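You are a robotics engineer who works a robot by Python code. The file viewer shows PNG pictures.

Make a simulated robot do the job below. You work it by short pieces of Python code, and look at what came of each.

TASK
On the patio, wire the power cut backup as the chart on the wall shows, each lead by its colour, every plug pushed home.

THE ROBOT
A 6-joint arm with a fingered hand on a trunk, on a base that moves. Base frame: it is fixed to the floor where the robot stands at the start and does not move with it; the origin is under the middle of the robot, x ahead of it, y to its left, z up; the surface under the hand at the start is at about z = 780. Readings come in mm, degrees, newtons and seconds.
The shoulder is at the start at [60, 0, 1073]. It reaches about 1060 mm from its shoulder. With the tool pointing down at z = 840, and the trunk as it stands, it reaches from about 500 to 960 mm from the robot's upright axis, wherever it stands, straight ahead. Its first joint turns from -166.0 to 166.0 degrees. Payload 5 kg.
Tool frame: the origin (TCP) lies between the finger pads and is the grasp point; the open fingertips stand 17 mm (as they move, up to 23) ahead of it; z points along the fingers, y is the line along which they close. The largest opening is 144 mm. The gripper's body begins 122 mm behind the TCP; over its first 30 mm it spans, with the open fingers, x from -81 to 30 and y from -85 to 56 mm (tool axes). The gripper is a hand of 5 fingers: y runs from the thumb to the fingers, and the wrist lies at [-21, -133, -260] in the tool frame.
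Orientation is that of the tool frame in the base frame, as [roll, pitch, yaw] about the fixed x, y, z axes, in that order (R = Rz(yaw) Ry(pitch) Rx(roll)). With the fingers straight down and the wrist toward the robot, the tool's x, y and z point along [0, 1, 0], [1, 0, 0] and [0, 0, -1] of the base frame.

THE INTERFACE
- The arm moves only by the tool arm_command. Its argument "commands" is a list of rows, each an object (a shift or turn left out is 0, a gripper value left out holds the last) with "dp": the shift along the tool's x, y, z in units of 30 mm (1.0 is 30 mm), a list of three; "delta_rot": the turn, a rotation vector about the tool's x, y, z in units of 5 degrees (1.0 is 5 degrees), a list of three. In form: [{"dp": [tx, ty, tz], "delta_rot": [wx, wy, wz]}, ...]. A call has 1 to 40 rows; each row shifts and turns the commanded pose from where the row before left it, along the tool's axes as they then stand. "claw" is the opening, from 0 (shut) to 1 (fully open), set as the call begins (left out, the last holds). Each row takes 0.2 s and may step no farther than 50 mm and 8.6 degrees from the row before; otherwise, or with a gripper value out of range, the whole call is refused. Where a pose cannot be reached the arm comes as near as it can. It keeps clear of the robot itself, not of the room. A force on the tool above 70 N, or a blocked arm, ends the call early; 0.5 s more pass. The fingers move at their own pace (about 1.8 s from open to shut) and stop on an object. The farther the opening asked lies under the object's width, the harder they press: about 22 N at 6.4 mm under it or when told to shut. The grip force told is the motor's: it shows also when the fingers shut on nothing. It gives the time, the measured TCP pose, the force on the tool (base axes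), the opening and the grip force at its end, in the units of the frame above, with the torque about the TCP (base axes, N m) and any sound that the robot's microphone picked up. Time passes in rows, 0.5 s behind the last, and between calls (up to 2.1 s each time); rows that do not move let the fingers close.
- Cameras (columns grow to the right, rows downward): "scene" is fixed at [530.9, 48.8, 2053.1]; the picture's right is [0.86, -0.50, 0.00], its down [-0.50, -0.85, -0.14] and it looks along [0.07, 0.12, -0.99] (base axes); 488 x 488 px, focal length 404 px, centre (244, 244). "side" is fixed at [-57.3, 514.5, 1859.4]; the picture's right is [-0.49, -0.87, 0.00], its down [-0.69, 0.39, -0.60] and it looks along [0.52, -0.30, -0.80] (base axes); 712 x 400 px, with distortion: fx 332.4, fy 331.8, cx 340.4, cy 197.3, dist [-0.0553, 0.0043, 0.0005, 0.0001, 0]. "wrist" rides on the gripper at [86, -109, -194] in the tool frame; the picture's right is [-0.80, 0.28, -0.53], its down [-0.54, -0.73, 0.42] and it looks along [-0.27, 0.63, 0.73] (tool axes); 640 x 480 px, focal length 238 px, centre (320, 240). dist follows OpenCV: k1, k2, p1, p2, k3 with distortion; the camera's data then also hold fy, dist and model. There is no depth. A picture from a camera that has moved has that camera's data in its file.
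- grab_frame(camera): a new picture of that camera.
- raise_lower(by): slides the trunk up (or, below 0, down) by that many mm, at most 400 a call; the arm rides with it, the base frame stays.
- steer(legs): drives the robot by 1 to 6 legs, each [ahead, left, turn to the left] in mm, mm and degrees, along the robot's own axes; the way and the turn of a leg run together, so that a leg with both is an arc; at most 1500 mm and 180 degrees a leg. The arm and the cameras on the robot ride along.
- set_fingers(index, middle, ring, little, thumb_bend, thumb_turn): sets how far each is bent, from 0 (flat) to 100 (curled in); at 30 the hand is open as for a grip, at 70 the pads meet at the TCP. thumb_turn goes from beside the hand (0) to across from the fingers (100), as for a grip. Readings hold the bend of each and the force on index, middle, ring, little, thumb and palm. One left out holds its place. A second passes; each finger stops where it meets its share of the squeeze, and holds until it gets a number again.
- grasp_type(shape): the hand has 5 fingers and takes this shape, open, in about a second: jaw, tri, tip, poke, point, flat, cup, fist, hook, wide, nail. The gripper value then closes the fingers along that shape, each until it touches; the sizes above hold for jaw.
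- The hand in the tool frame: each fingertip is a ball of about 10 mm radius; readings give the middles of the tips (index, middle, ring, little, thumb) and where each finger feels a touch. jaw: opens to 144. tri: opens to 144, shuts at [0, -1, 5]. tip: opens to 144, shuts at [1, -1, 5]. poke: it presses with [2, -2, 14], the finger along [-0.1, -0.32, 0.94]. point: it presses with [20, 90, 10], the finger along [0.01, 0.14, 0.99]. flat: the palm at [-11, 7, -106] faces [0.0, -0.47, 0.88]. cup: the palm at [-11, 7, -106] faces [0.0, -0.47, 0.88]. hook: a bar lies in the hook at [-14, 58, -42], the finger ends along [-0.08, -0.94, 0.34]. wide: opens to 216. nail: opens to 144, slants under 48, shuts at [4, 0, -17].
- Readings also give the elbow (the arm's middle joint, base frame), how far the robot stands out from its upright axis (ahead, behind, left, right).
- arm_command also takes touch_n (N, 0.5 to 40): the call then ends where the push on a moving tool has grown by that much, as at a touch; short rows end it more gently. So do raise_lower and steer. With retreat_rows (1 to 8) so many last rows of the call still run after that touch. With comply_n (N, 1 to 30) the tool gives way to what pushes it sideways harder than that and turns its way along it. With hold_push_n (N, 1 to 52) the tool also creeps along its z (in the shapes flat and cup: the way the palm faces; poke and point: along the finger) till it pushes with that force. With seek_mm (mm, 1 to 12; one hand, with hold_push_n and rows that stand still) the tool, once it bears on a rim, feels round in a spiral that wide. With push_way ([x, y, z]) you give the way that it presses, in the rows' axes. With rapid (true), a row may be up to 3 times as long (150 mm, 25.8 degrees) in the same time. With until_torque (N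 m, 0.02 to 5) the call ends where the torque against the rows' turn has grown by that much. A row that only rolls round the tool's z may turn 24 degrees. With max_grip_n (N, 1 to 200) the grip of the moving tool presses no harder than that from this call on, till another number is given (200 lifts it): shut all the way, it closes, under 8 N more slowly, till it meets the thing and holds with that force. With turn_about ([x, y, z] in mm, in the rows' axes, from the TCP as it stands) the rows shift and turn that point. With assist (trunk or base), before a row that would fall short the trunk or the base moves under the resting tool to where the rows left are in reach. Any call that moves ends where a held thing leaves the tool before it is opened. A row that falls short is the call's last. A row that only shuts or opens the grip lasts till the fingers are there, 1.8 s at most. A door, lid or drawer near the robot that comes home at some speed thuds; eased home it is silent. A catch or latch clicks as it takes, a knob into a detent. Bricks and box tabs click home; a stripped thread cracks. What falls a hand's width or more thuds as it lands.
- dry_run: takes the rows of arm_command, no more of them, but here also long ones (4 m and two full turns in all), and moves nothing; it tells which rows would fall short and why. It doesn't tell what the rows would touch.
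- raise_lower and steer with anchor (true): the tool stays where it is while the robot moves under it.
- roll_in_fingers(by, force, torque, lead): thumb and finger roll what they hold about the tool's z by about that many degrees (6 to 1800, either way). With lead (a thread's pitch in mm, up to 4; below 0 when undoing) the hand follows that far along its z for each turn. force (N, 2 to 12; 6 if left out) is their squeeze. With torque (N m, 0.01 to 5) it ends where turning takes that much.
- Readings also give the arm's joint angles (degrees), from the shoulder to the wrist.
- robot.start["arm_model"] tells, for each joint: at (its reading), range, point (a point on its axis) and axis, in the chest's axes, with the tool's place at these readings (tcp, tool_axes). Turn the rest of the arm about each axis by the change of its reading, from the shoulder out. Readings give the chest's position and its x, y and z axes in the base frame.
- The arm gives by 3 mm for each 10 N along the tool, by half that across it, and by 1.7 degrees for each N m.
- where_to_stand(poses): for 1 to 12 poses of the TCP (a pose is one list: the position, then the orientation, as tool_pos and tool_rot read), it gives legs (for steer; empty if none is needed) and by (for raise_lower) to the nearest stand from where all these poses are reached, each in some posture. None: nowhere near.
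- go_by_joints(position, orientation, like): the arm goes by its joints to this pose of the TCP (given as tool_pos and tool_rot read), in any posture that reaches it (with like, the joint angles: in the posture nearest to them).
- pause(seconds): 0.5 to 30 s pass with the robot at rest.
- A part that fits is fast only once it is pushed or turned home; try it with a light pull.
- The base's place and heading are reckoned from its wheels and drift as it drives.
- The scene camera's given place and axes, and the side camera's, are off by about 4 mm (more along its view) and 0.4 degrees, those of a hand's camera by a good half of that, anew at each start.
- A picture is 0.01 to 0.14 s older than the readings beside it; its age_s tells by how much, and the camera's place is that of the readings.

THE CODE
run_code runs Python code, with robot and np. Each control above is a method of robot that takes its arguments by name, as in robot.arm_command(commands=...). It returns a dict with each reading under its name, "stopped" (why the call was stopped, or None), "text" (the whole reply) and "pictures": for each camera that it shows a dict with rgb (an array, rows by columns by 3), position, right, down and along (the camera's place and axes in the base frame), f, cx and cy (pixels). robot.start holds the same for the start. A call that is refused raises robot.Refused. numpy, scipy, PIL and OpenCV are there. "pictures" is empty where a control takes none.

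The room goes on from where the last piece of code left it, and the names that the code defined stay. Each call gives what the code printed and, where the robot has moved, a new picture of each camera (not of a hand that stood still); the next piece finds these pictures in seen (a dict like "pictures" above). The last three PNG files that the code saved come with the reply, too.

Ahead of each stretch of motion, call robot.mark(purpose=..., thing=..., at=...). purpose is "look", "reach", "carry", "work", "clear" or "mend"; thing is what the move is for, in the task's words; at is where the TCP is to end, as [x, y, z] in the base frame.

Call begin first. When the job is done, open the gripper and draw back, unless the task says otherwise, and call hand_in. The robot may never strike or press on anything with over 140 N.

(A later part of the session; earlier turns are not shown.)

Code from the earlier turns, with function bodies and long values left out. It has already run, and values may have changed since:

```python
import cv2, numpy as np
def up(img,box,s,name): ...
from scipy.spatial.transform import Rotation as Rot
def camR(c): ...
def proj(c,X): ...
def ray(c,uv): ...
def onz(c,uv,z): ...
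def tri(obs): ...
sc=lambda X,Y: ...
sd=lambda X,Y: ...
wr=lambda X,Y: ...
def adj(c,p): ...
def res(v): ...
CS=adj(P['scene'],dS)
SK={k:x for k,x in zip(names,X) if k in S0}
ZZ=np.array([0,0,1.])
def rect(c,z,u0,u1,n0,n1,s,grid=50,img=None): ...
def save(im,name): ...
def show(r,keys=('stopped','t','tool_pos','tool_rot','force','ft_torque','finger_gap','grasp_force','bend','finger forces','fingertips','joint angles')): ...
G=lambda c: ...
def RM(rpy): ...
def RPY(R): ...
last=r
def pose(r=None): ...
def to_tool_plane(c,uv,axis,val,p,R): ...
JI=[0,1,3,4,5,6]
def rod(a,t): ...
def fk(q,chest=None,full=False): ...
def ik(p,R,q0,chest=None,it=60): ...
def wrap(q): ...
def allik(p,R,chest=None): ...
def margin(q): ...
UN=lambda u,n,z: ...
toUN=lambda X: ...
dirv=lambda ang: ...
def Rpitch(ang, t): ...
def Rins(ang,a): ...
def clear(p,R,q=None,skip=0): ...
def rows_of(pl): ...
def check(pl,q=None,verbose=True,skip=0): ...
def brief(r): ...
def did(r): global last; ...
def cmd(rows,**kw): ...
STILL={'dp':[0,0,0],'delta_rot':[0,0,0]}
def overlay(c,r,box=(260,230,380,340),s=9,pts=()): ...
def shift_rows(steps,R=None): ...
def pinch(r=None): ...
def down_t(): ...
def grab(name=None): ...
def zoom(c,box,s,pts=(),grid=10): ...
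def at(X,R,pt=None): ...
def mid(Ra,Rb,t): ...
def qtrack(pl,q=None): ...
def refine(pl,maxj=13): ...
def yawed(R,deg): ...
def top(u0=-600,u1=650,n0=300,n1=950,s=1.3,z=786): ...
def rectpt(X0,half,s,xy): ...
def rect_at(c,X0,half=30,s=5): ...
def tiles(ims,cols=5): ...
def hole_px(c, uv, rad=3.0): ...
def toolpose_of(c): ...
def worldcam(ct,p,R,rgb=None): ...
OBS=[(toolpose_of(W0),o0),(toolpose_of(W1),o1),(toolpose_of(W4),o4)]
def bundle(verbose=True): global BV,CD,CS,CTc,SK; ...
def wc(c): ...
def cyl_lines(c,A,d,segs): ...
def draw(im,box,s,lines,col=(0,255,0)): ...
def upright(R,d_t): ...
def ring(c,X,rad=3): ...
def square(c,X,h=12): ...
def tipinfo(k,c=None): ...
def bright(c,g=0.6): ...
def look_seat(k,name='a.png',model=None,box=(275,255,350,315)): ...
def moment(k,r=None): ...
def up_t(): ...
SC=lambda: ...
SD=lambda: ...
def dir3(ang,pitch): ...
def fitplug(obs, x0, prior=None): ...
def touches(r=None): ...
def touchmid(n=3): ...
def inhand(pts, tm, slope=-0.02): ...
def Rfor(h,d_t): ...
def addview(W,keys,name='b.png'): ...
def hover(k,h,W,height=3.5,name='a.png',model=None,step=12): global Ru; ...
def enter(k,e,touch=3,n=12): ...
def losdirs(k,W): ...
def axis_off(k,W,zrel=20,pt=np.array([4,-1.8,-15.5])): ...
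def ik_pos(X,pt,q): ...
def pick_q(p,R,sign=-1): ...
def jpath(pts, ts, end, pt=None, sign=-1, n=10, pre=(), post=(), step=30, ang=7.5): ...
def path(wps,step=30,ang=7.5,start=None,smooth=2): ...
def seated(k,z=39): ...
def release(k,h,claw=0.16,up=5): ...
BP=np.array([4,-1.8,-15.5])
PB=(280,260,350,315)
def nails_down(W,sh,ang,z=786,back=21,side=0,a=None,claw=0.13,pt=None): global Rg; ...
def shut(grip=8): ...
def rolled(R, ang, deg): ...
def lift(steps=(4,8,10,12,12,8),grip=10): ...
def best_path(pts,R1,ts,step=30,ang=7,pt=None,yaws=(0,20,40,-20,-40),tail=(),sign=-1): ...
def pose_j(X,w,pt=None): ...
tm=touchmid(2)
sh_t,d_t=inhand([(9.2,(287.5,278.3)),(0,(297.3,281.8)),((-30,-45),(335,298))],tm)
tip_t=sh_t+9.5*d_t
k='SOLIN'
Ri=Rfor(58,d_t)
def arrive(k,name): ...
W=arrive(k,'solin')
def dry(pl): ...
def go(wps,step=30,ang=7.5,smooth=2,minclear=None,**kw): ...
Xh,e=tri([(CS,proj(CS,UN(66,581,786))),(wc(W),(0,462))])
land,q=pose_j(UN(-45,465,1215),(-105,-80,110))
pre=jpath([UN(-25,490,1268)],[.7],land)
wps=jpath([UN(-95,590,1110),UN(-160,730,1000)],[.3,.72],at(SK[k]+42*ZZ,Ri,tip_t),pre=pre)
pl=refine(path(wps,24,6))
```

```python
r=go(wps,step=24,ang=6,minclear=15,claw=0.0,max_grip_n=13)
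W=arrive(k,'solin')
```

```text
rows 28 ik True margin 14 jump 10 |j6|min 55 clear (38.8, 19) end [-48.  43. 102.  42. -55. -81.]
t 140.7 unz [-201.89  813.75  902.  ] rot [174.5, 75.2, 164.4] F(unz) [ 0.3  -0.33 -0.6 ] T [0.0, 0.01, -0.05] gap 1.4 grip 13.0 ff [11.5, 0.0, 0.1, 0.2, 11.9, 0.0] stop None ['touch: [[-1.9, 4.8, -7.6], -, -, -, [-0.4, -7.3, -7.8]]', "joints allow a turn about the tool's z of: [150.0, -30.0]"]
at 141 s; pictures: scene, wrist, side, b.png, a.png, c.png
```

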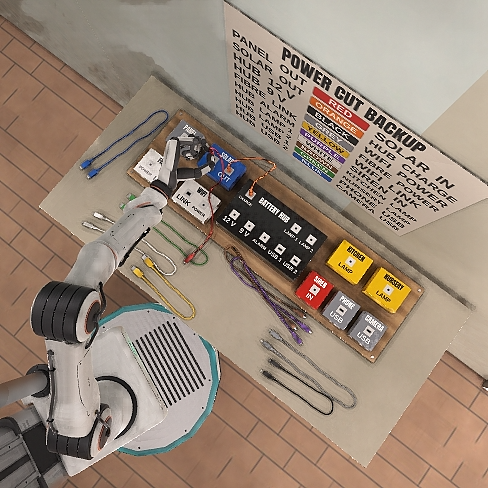

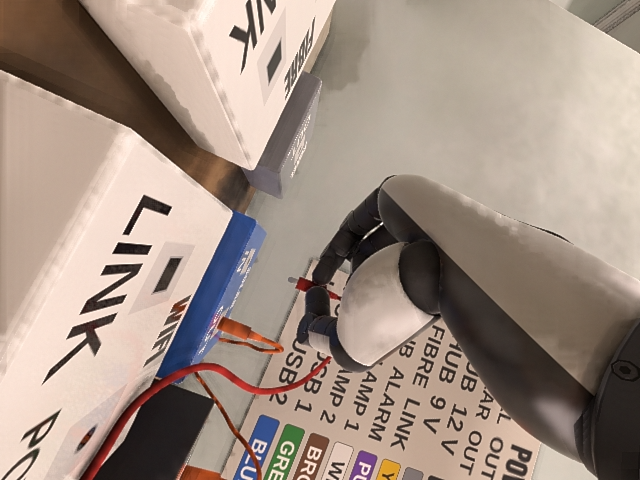

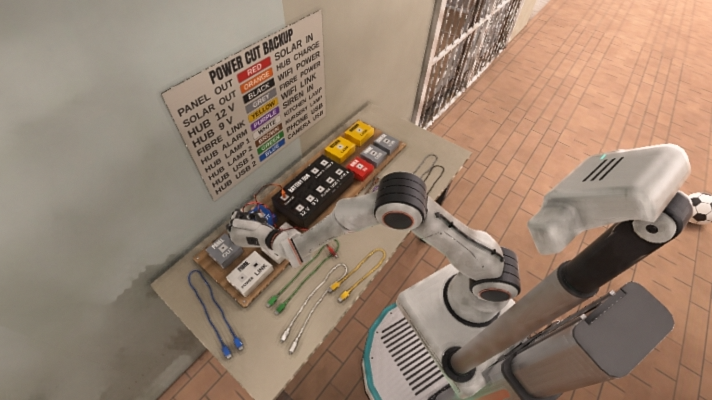

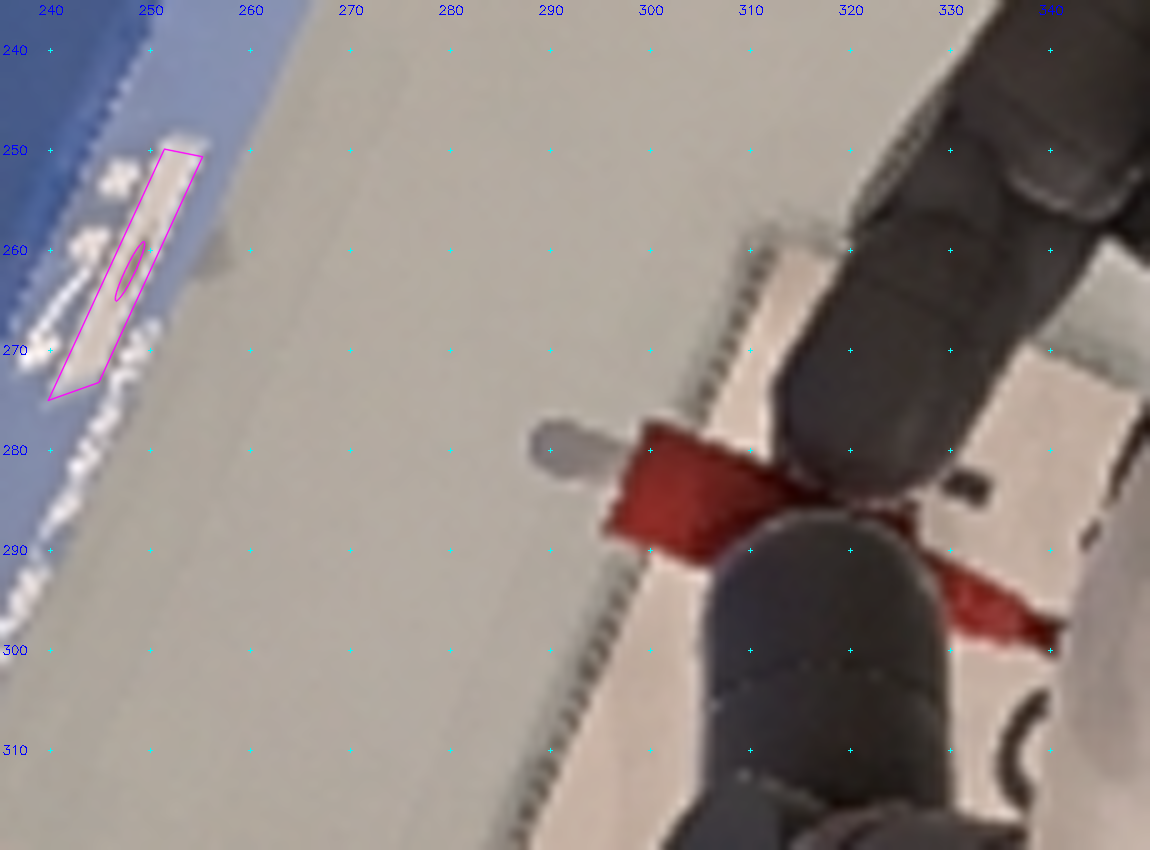

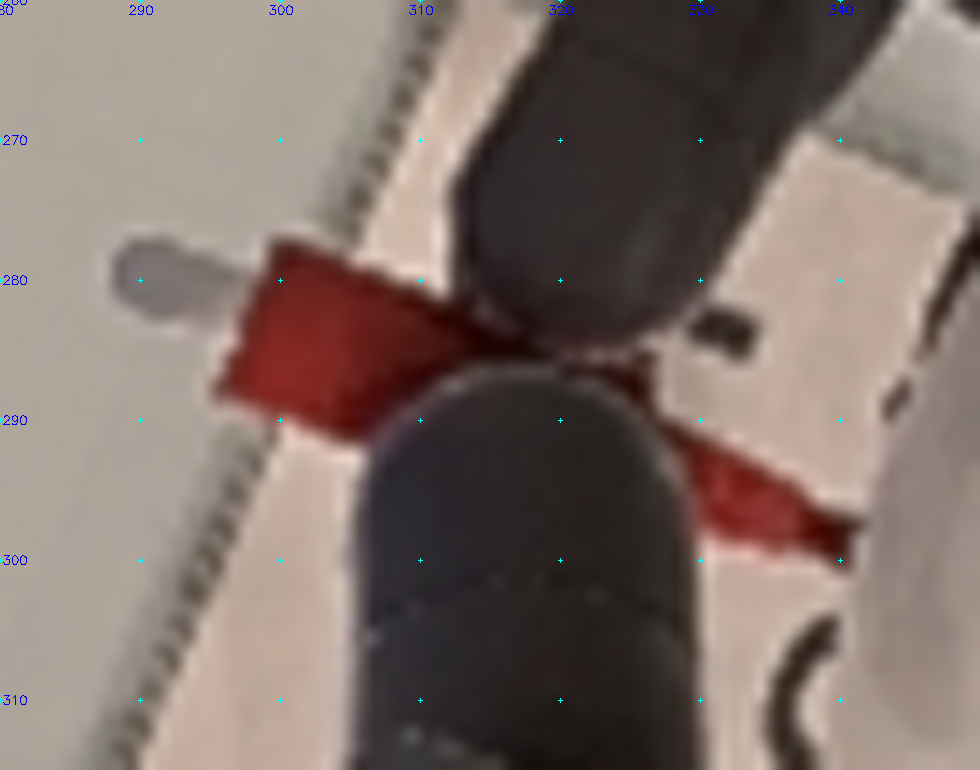

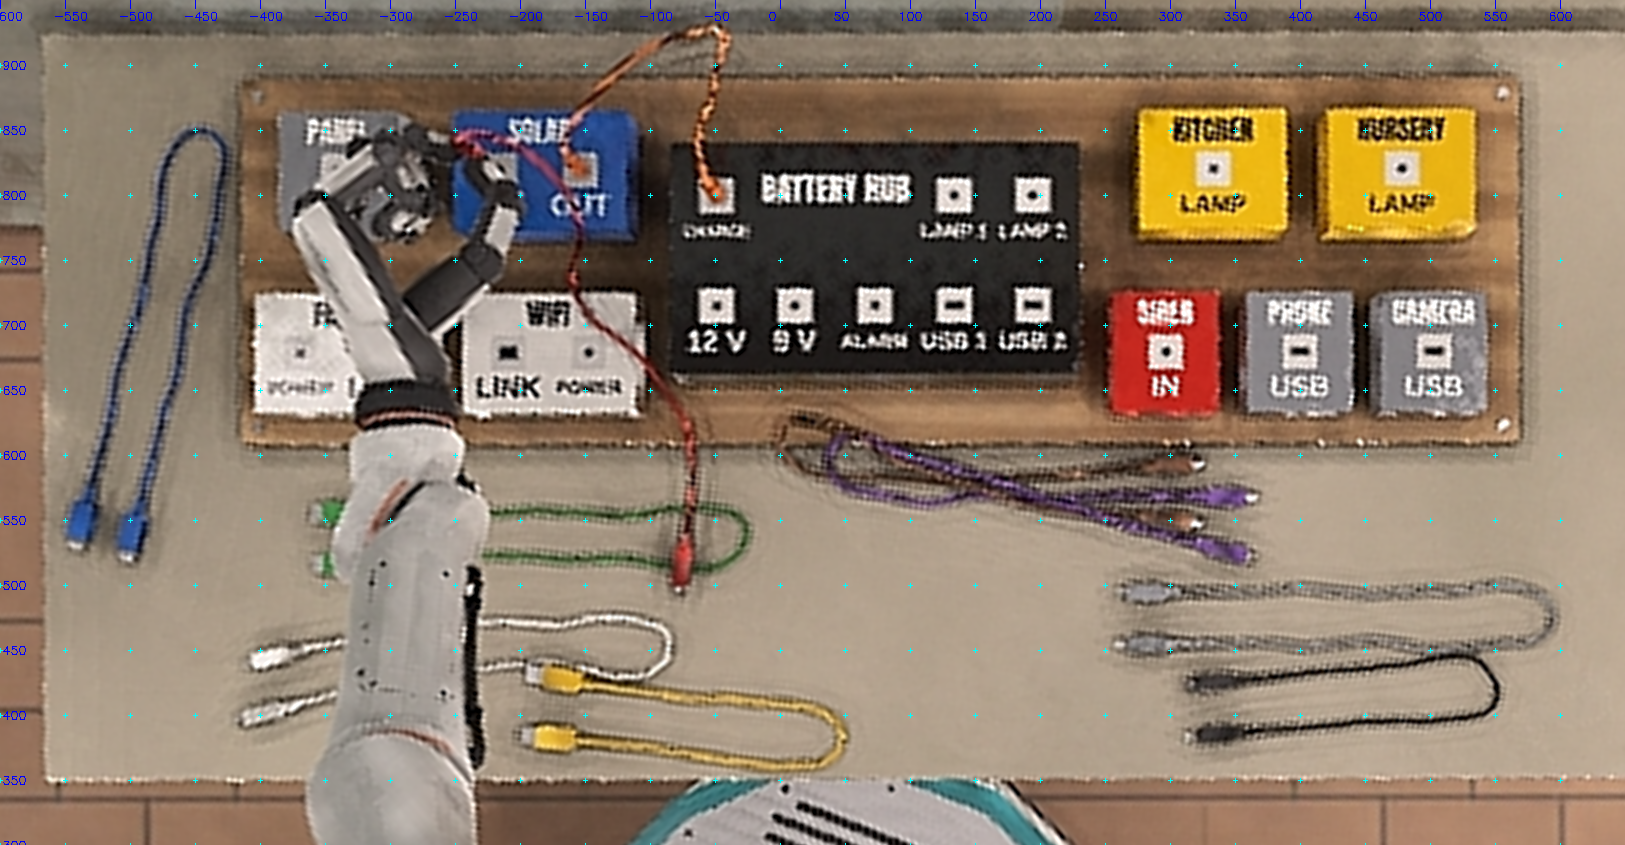

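```python
def refined(W):
    d=BV[19+6*(len(OBS)-1):][:6]; (p,R),_=OBS[-1]
    W['fix']=(p+d[:3],Rot.from_rotvec(np.radians(d[3:])).as_matrix()@R); print('pose fix',toUN(d[:3]),d[3:])
_tp=toolpose_of
def toolpose_of(c): return c['fix'] if 'fix' in c else _tp(c)
addview(W,['SOLIN','PANEL','WLINK','FLINK'],'c.png'); bundle(False); refined(W)
tm=touchmid(3)
sh_t,d_t=inhand([(9.2,(288,278.9)),(0,(297.5,282.5)),(-39,(336.5,297.0))],tm,slope=0.0); tip_t=sh_t+9.5*d_t
Wh=hover(k,56,W)
```

```text
SOLIN [ 0.6  -0.71] 7 True
PANEL [0.52 2.48] 15 False
WLINK [ 1.15 -1.82] 397 True
FLINK [ 1.07 -1.04] 284 True
cost 18.1 n 256 hand [-0.47  1.65 -0.34  0.14 -0.04  0.01] +- [0.4  0.48 0.45 0.07 0.07 0.07] th -0.02
pose fix [ 0.36 -0.03 -0.1 ] [-0.02 -0.    0.01]
in hand [19.82 -1.39 -0.24 21.74 -0.  ] grip at -21.6 res [ 1.17  0.54  0.02  0.   -1.29 -0.23 -0.17  0.97 -0.08]
rows 6 ik True margin 44 jump 2 |j6|min 48 clear (22.2, 0) end [-48.  45. 100.  44. -48. -82.]
t 142.3 unz [-201.3   815.24  865.  ] rot [180.0, 68.2, 167.6] F(unz) [ 0.06 -0.13 -0.1 ] T [0.0, -0.04, 0.0] gap 1.6 grip 13.2 ff [11.6, 0.0, 0.0, 0.0, 11.9, 0.0] stop None ['touch: [[0.5, 3.3, -8.6], -, -, -, [0.0, -6.5, -7.2]]', "joints allow a turn about the tool's z of: [140.0, -20.0]"]
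tip-hole [-0.65 -0.58  4.59] [ 0. -0. -1.]
at 142 s; pictures: scene, wrist, side, c.png, a.png
```

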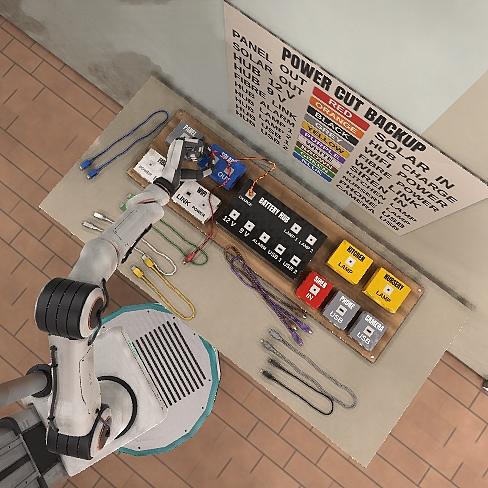

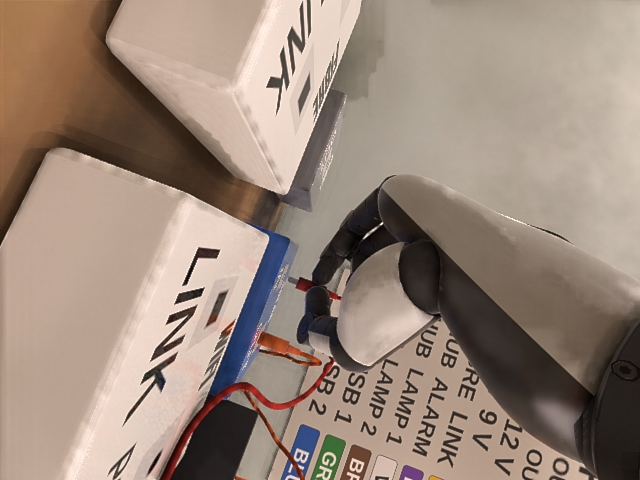

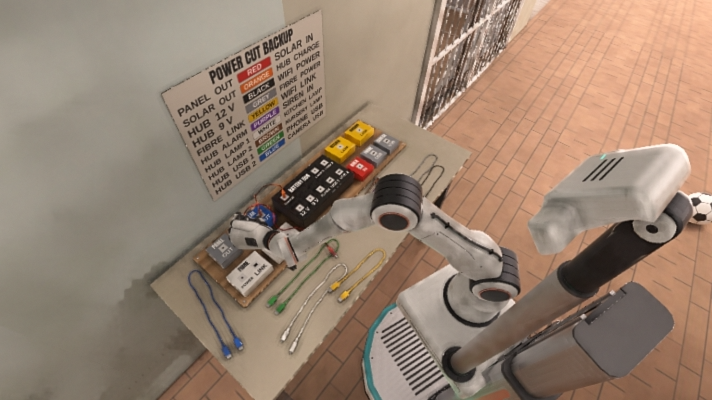

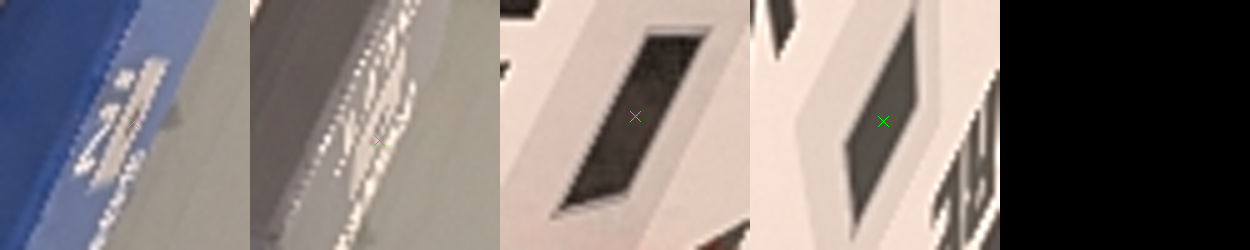

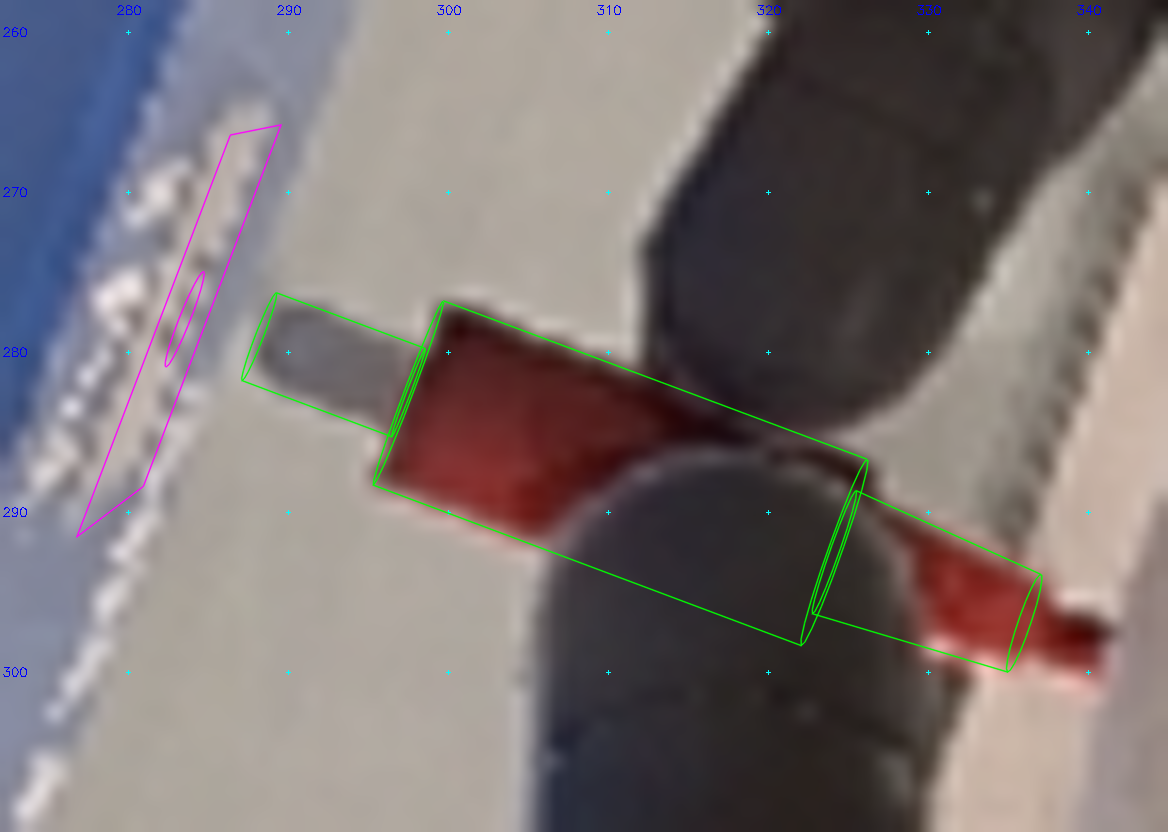

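```python
def push(k,F,lat=None,n=6,grip=None,name='a.png',nl=3):
    lat=np.zeros(3) if lat is None else lat; kw={} if grip is None else dict(claw=0.0,max_grip_n=grip)
    r=cmd(shift_rows([lat/nl]*nl)+[STILL]*(n-nl),hold_push_n=F,push_way=down_t(),**kw); W=look_seat(k,name)
    R=pose()[1]; y=R[:,1]*[1,1,0];y/=np.linalg.norm(y); h=np.cross(y,ZZ); Fm=np.array(r.get('mean force',r['force']))
    print('tip',tipinfo(k,W),'F along h,y',np.array([r['force']@h,r['force']@y]),'mean',np.array([Fm@h,Fm@y]),'SNAP' if 'snap' in r['text'] or 'click' in r['text'] else '')
    return W
def hy():
    R=pose()[1]; y=R[:,1]*[1,1,0];y/=np.linalg.norm(y); return np.cross(y,ZZ),y
los,lf=losdirs(k,Wh); hd,y=hy()
W,t=enter(k,0.4*lf+0.2*los); save(zoom(W,(272,258,345,310),16),'b.png')
if t[2]<-1: W=push(k,7,-0.8*y)
```

```text
t 144.5 unz [-199.89  815.54  860.  ] rot [179.6, 68.0, 167.3] F(unz) [-0.37  0.15  0.1 ] T [-0.02, 0.03, -0.04] gap 1.6 grip 12.7 ff [12.6, 0.0, 0.1, 0.0, 12.6, 0.0] stop stopped in row 8: the force on the tool changed by as much as was asked; the commanded pose now lies on the row's line, as far along as the tool got ['touch: [[0.0, 4.0, -8.0], -, -, -, [0.7, -6.7, -8.2]]', "joints allow a turn about the tool's z of: [140.0, -20.0]", "stopped in row 8: the force on the tool changed by as much as was asked; the commanded pose now lies on the row's line, as far along as the tool got"]
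tip [-0.04 -0.75 -0.58]
at 144 s; pictures: scene, wrist, side, b.png
```

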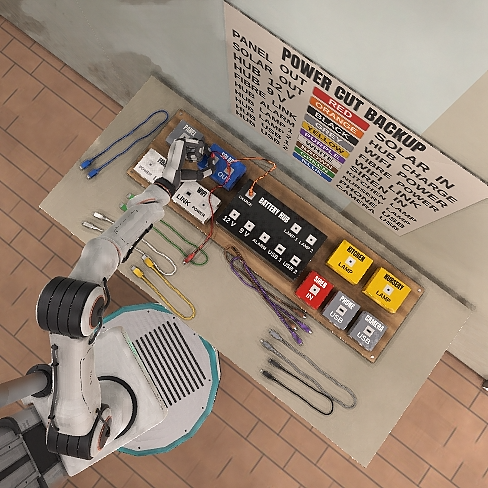

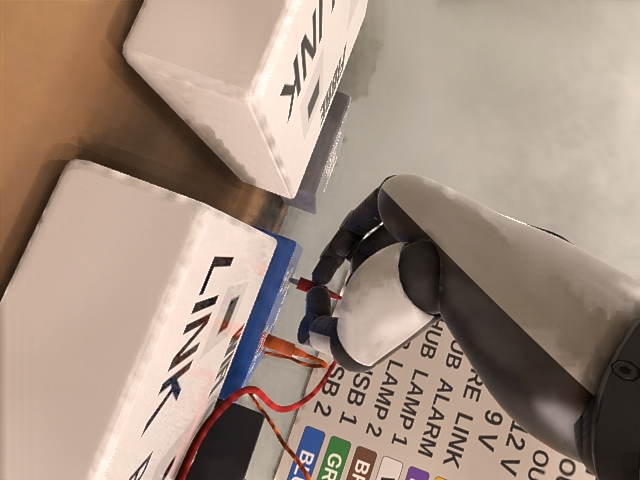

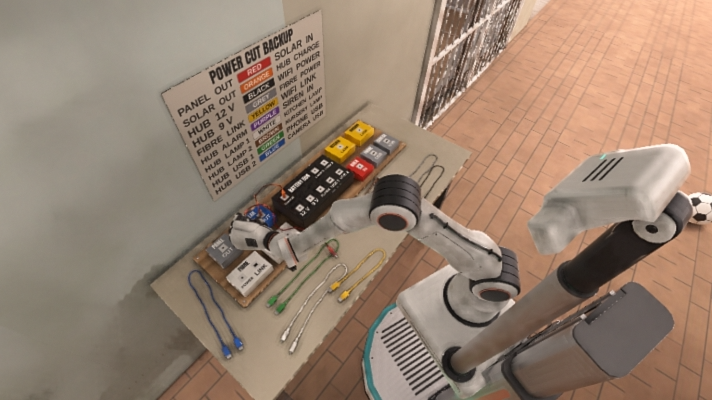

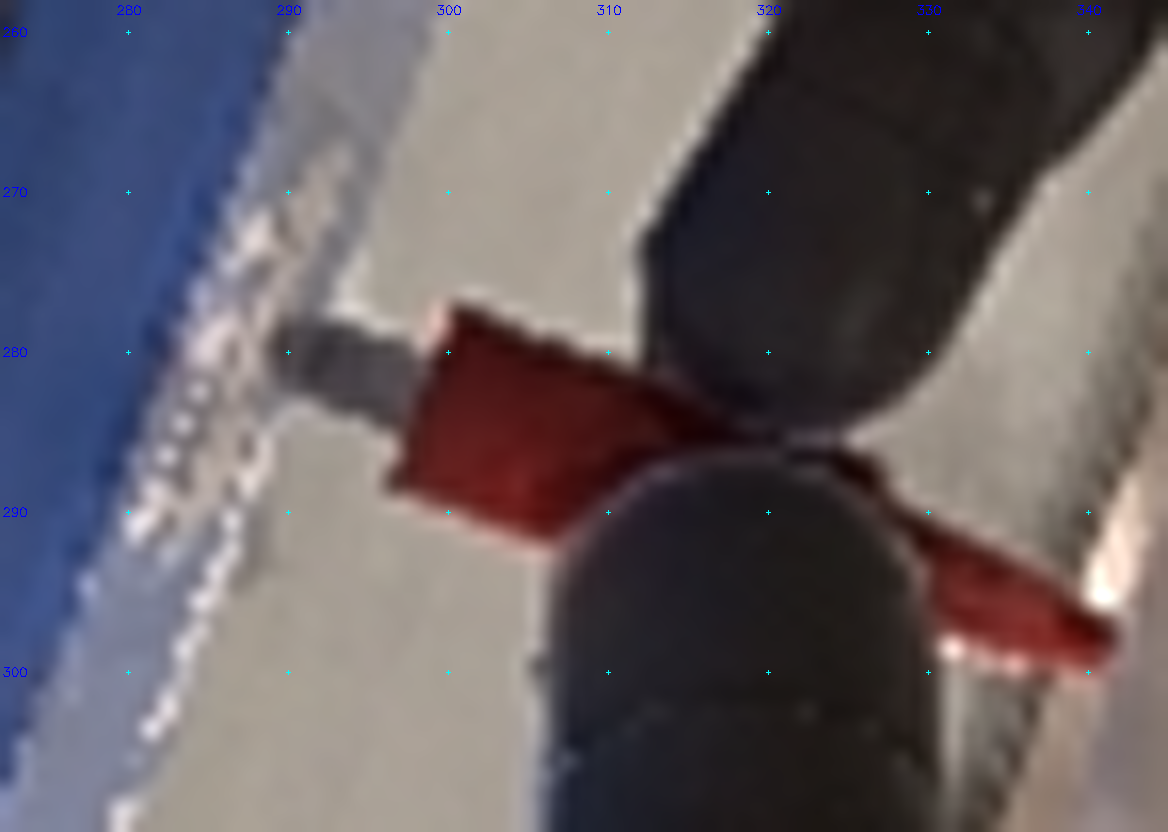

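```python
W=push(k,2,2.2*los,n=7,nl=5); save(zoom(W,(272,258,345,310),16),'b.png')
```

```text
t 146.1 unz [-199.94  817.6   857.5 ] rot [179.6, 68.0, 167.3] F(unz) [-0.07 -0.19  1.9 ] T [0.0, 0.01, 0.02] gap 1.5 grip 12.8 ff [12.5, 0.1, 0.1, 0.1, 12.7, 0.0] stop None ['mean force: [0.15, 0.06, 0.5]', 'touch: [[0.0, 4.2, -8.5], -, -, -, [-0.4, -7.0, -7.5]]', "joints allow a turn about the tool's z of: [140.0, -20.0]"]
tip [ 0.24  1.43 -2.62] F along h,y [-0.2  -0.04] mean [0.13 0.09]
at 146 s; pictures: scene, wrist, side, a.png, b.png
```

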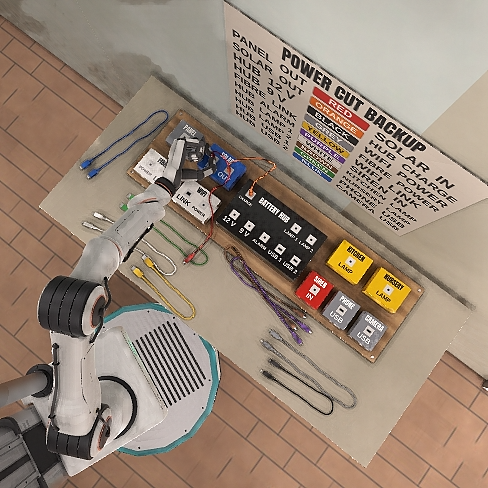

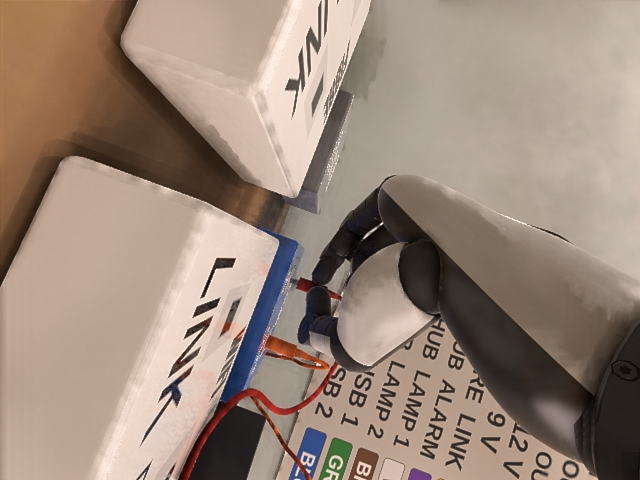

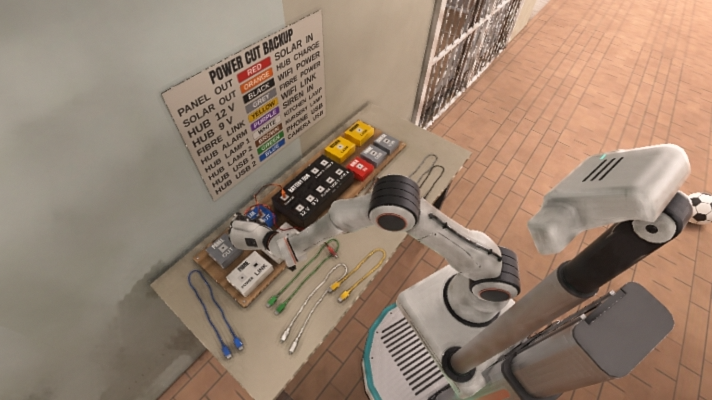

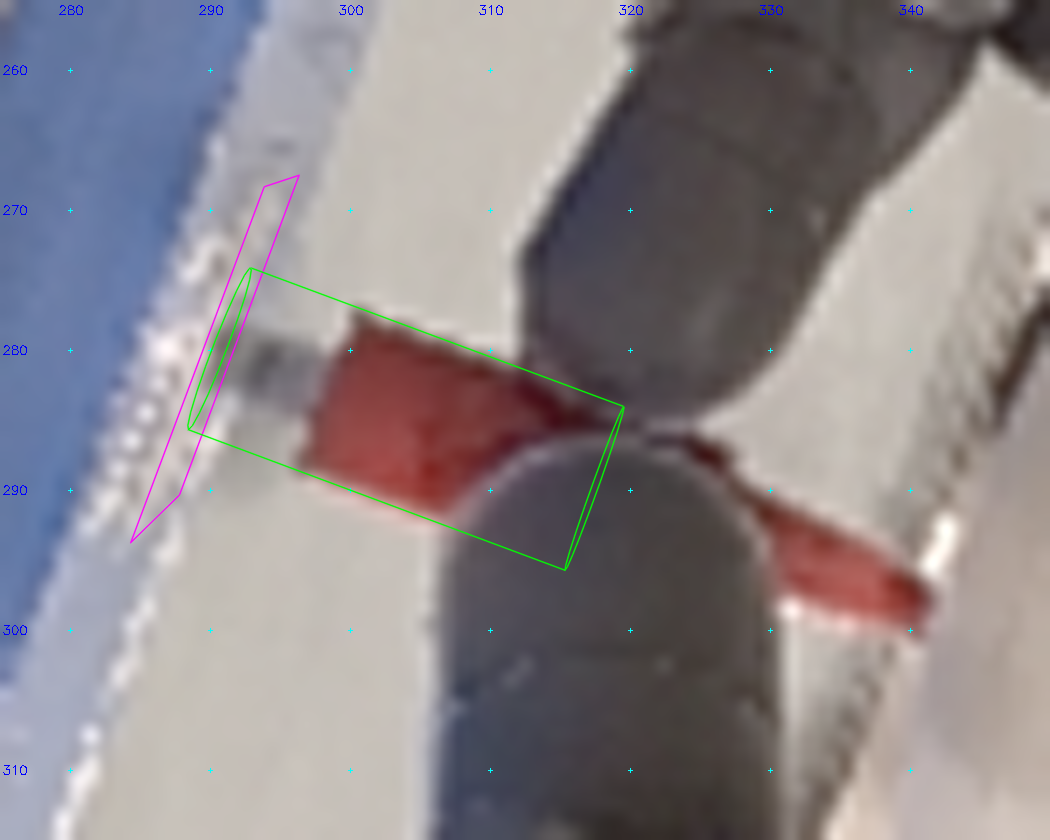

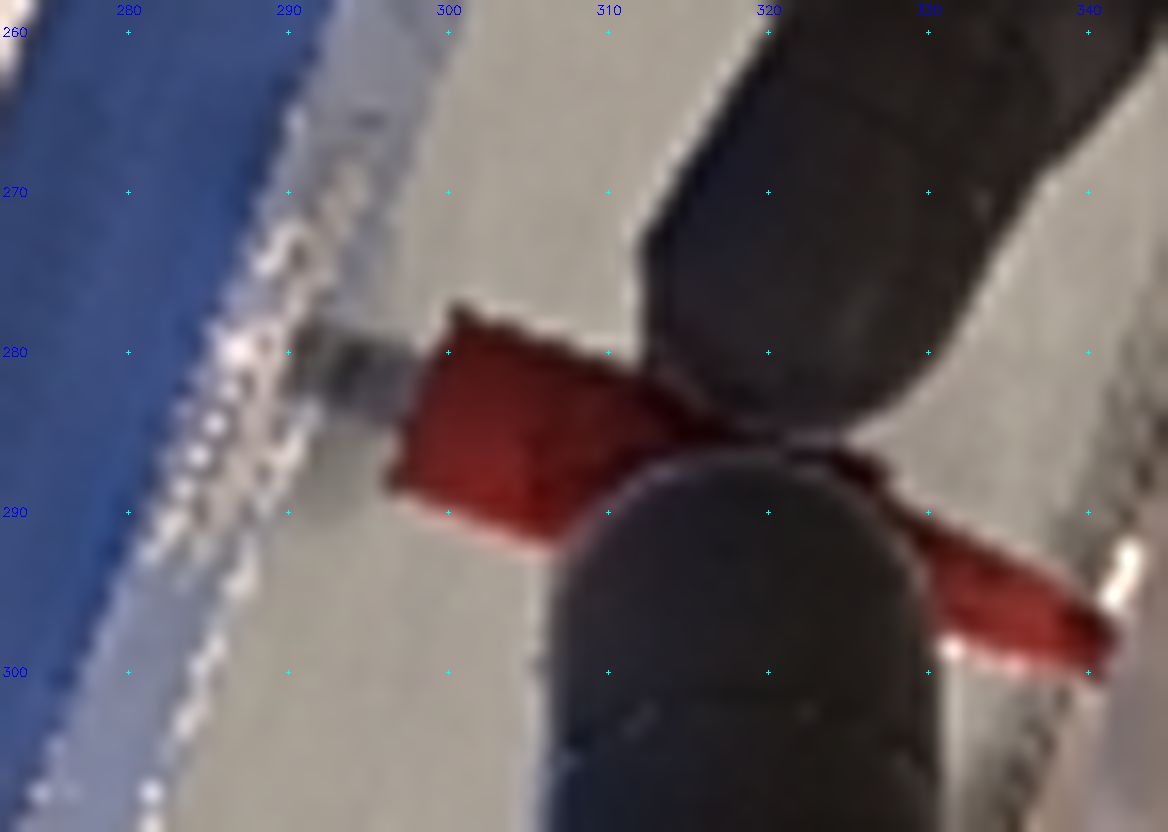

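```python
W=push(k,7,-0.8*y+0.3*los,name='b.png')
```

```text
t 147.5 unz [-200.18  817.81  855.5 ] rot [179.4, 68.2, 167.3] F(unz) [-0.24  0.74  5.5 ] T [0.02, 0.04, 0.02] gap 1.2 grip 13.0 ff [13.2, 0.0, 0.0, 0.0, 13.0, 0.0] stop None ['mean force: [-0.05, 0.36, 5.51]', 'touch: [[-0.3, 4.3, -7.9], -, -, -, [-0.9, -6.1, -8.9]]', "joints allow a turn about the tool's z of: [140.0, -20.0]"]
tip [ 0.05  2.38 -5.35] F along h,y [0.48 0.62] mean [-0.12  0.34]
at 148 s; pictures: scene, wrist, side, b.png
```

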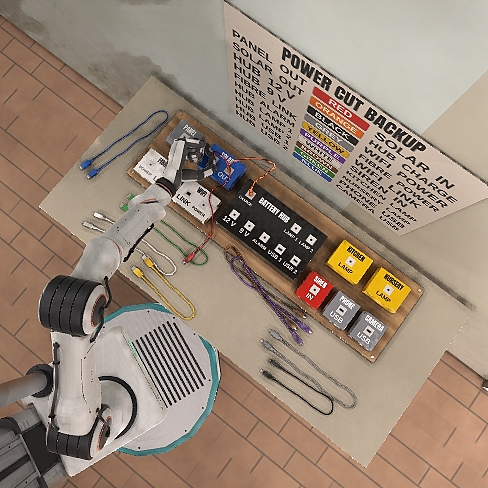

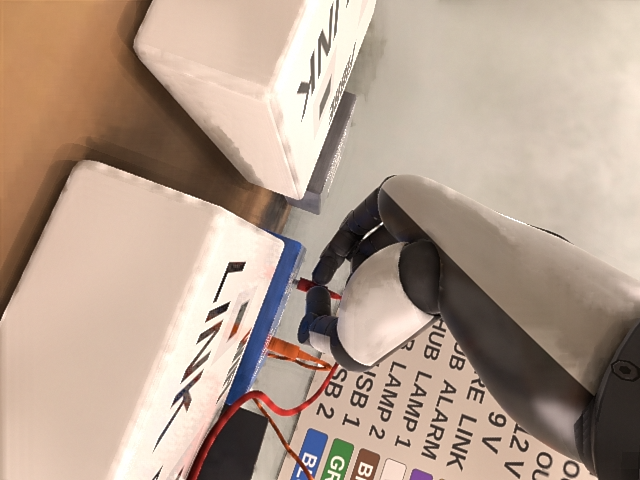

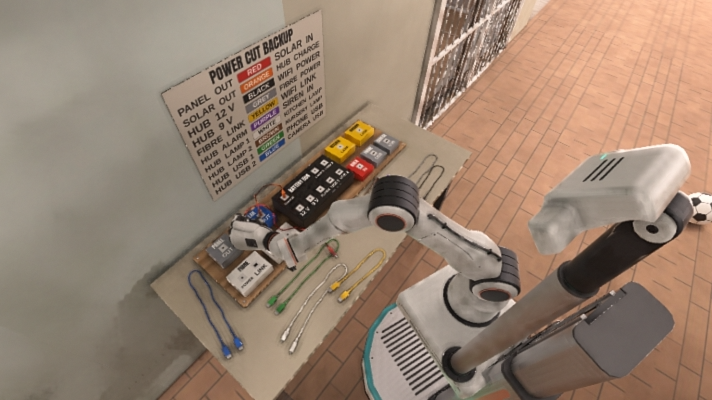

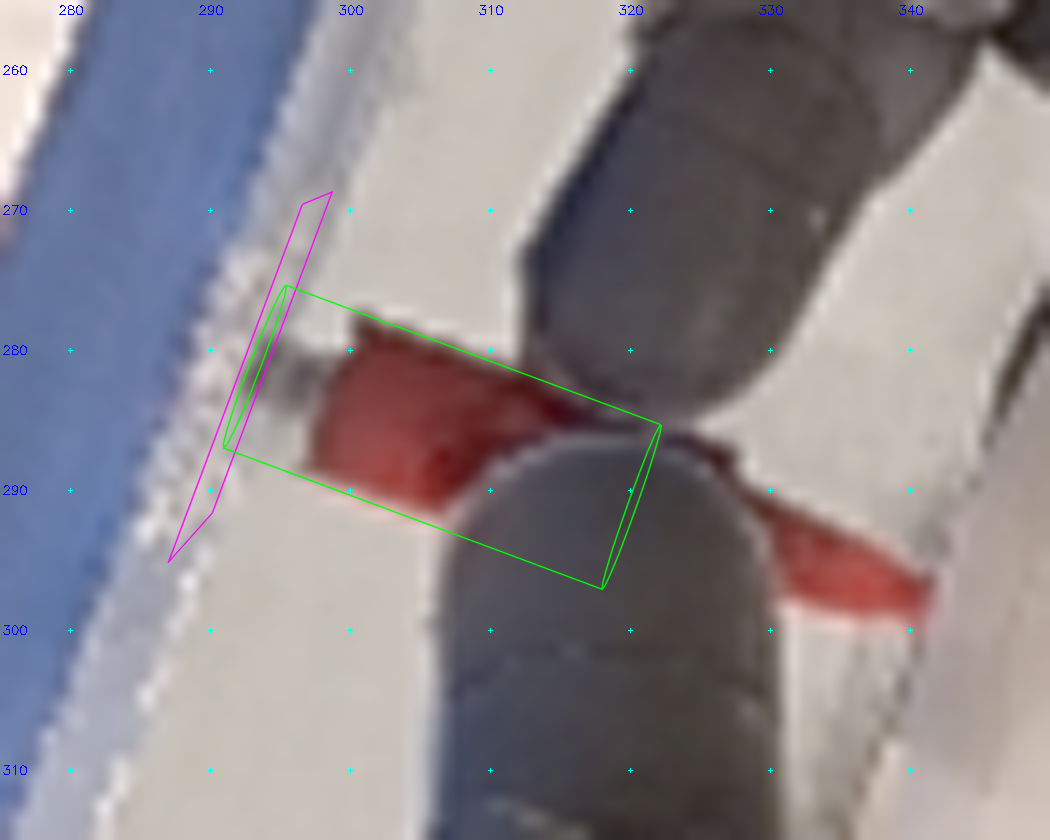

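```python
W=push(k,20,-1.8*y-0.7*hd,n=7,grip=30,nl=4)
```

```text
t 149.3 unz [-200.25  816.    838.9 ] rot [178.9, 68.3, 166.7] F(unz) [-0.2  -0.78 12.2 ] T [0.04, 0.13, 0.02] gap 0.6 grip 22.0 ff [26.6, 0.0, 0.1, 0.0, 23.2, 0.0] stop None ['mean force: [-0.31, 1.53, 11.59]', 'touch: [[1.9, 5.1, -6.7], -, -, -, [0.3, -7.0, -6.8]]', "joints allow a turn about the tool's z of: [130.0, -20.0]", 'heard: snap']
tip [ -0.32   0.92 -21.12] F along h,y [-0.76 -0.27] mean [-0.63  1.43] SNAP
at 149 s; pictures: scene, wrist, side, a.png
```

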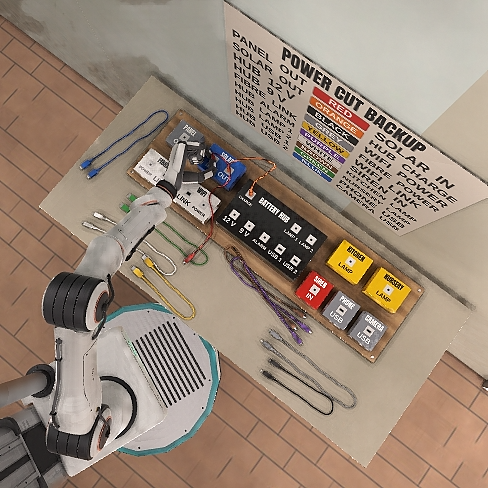

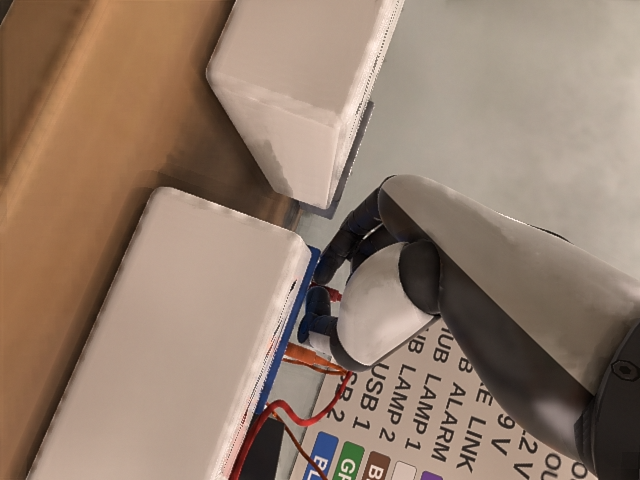

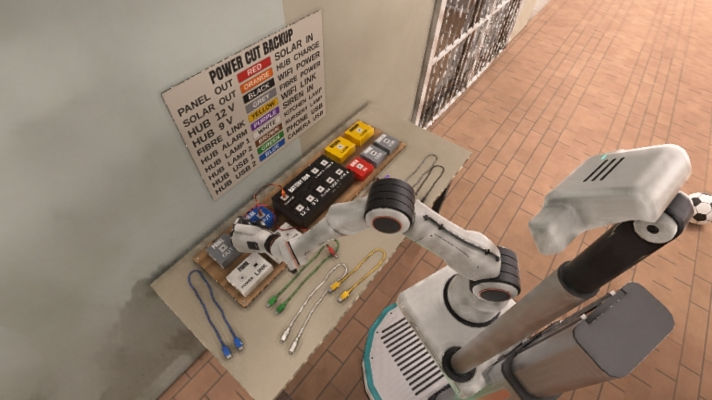

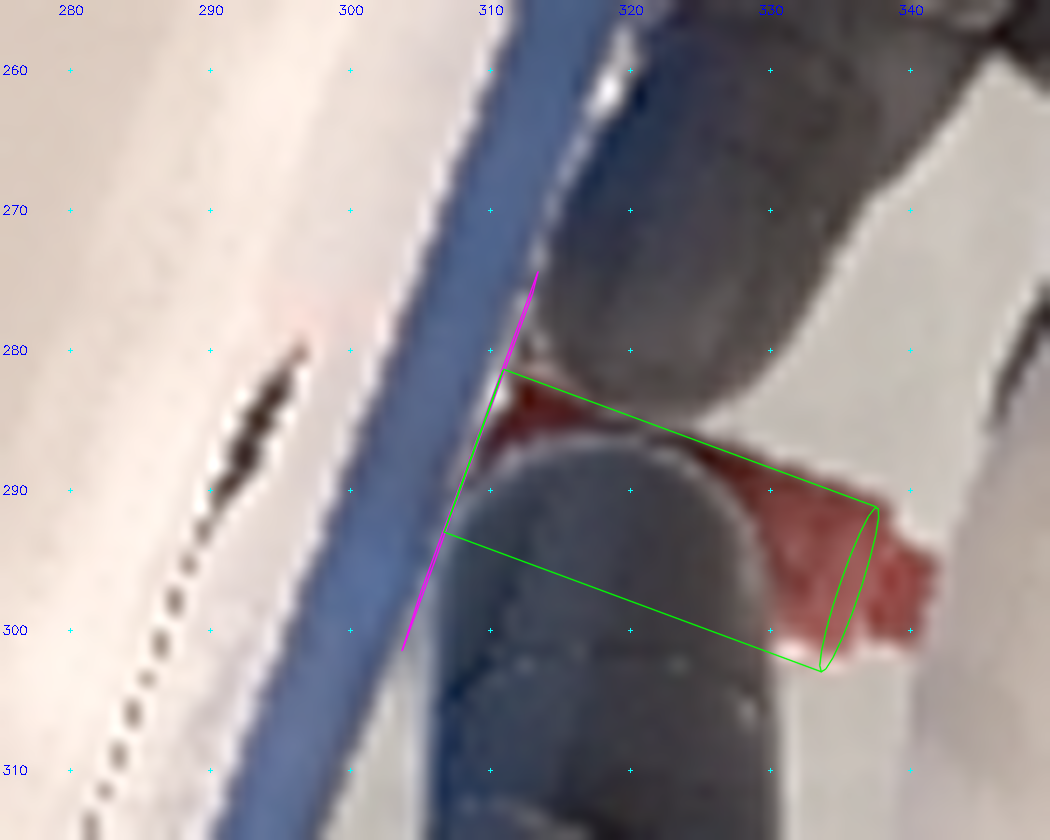

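```python
def repinch(k,W,zrel=21,unload=0,grip=20,claw=0.11,pt=None,corr=None):
    e=axis_off(k,W,zrel,BP if pt is None else pt)+(0 if corr is None else corr); eh=e*[1,1,0]; ez=e[2]+unload
    print('repinch',toUN(e))
    r=cmd(shift_rows([0.2*ez*ZZ,0.25*ez*ZZ,0.3*ez*ZZ+0.3*eh,0.25*ez*ZZ+0.4*eh,0.3*eh]),claw=claw)
    W=look_seat(k,'b.png'); print('left over',toUN(axis_off(k,W,zrel,BP if pt is None else pt)))
    return W
W=repinch(k,W,21,unload=4.5,corr=1.8*y)
```

```text
repinch [ 2.97  7.3  12.27]
t 150.8 unz [-197.16  822.42  850.6 ] rot [179.8, 68.0, 167.5] F(unz) [ 0.5  -0.09  0.1 ] T [0.02, -0.02, 0.02] gap 17.0 grip 0.1 ff [0.0, 0.0, 0.0, 0.0, 0.1, 0.1] stop None ["joints allow a turn about the tool's z of: [140.0, -20.0]"]
left over [0.69 0.36 1.45]
at 151 s; pictures: scene, wrist, side, b.png
```

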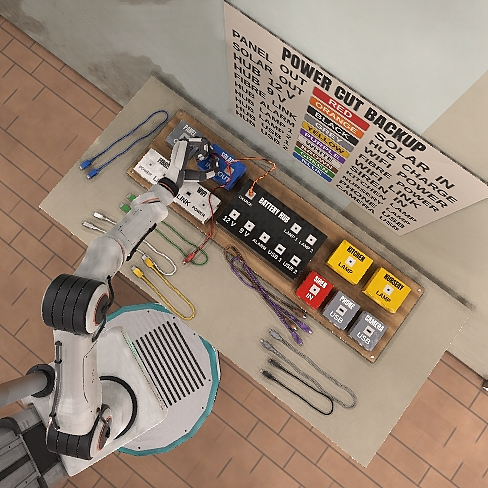

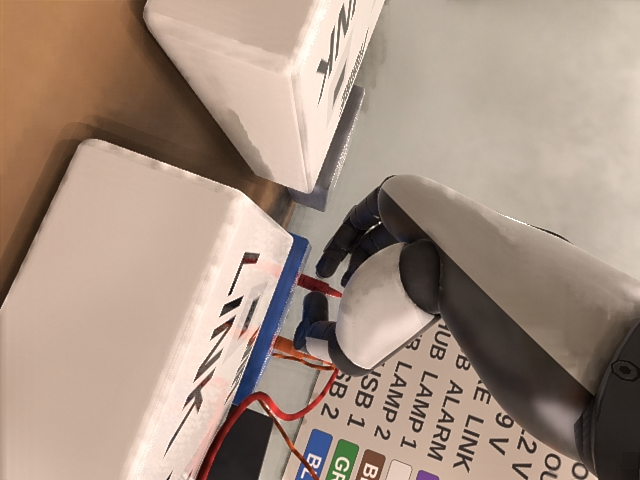

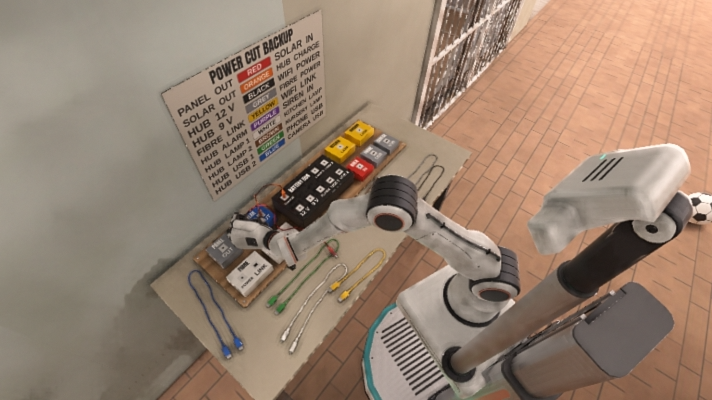

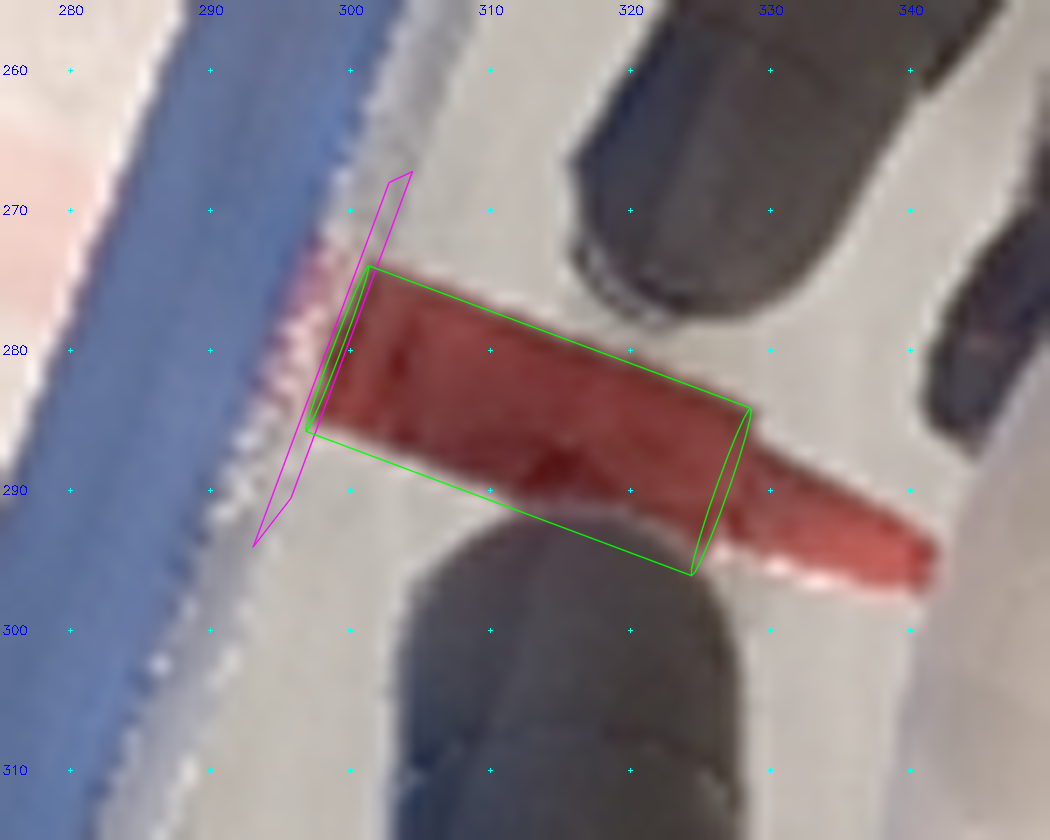

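```python
save(zoom(W,(285,265,320,298),30,grid=5),'a.png')
```

```text
at 151 s; pictures: a.png
```

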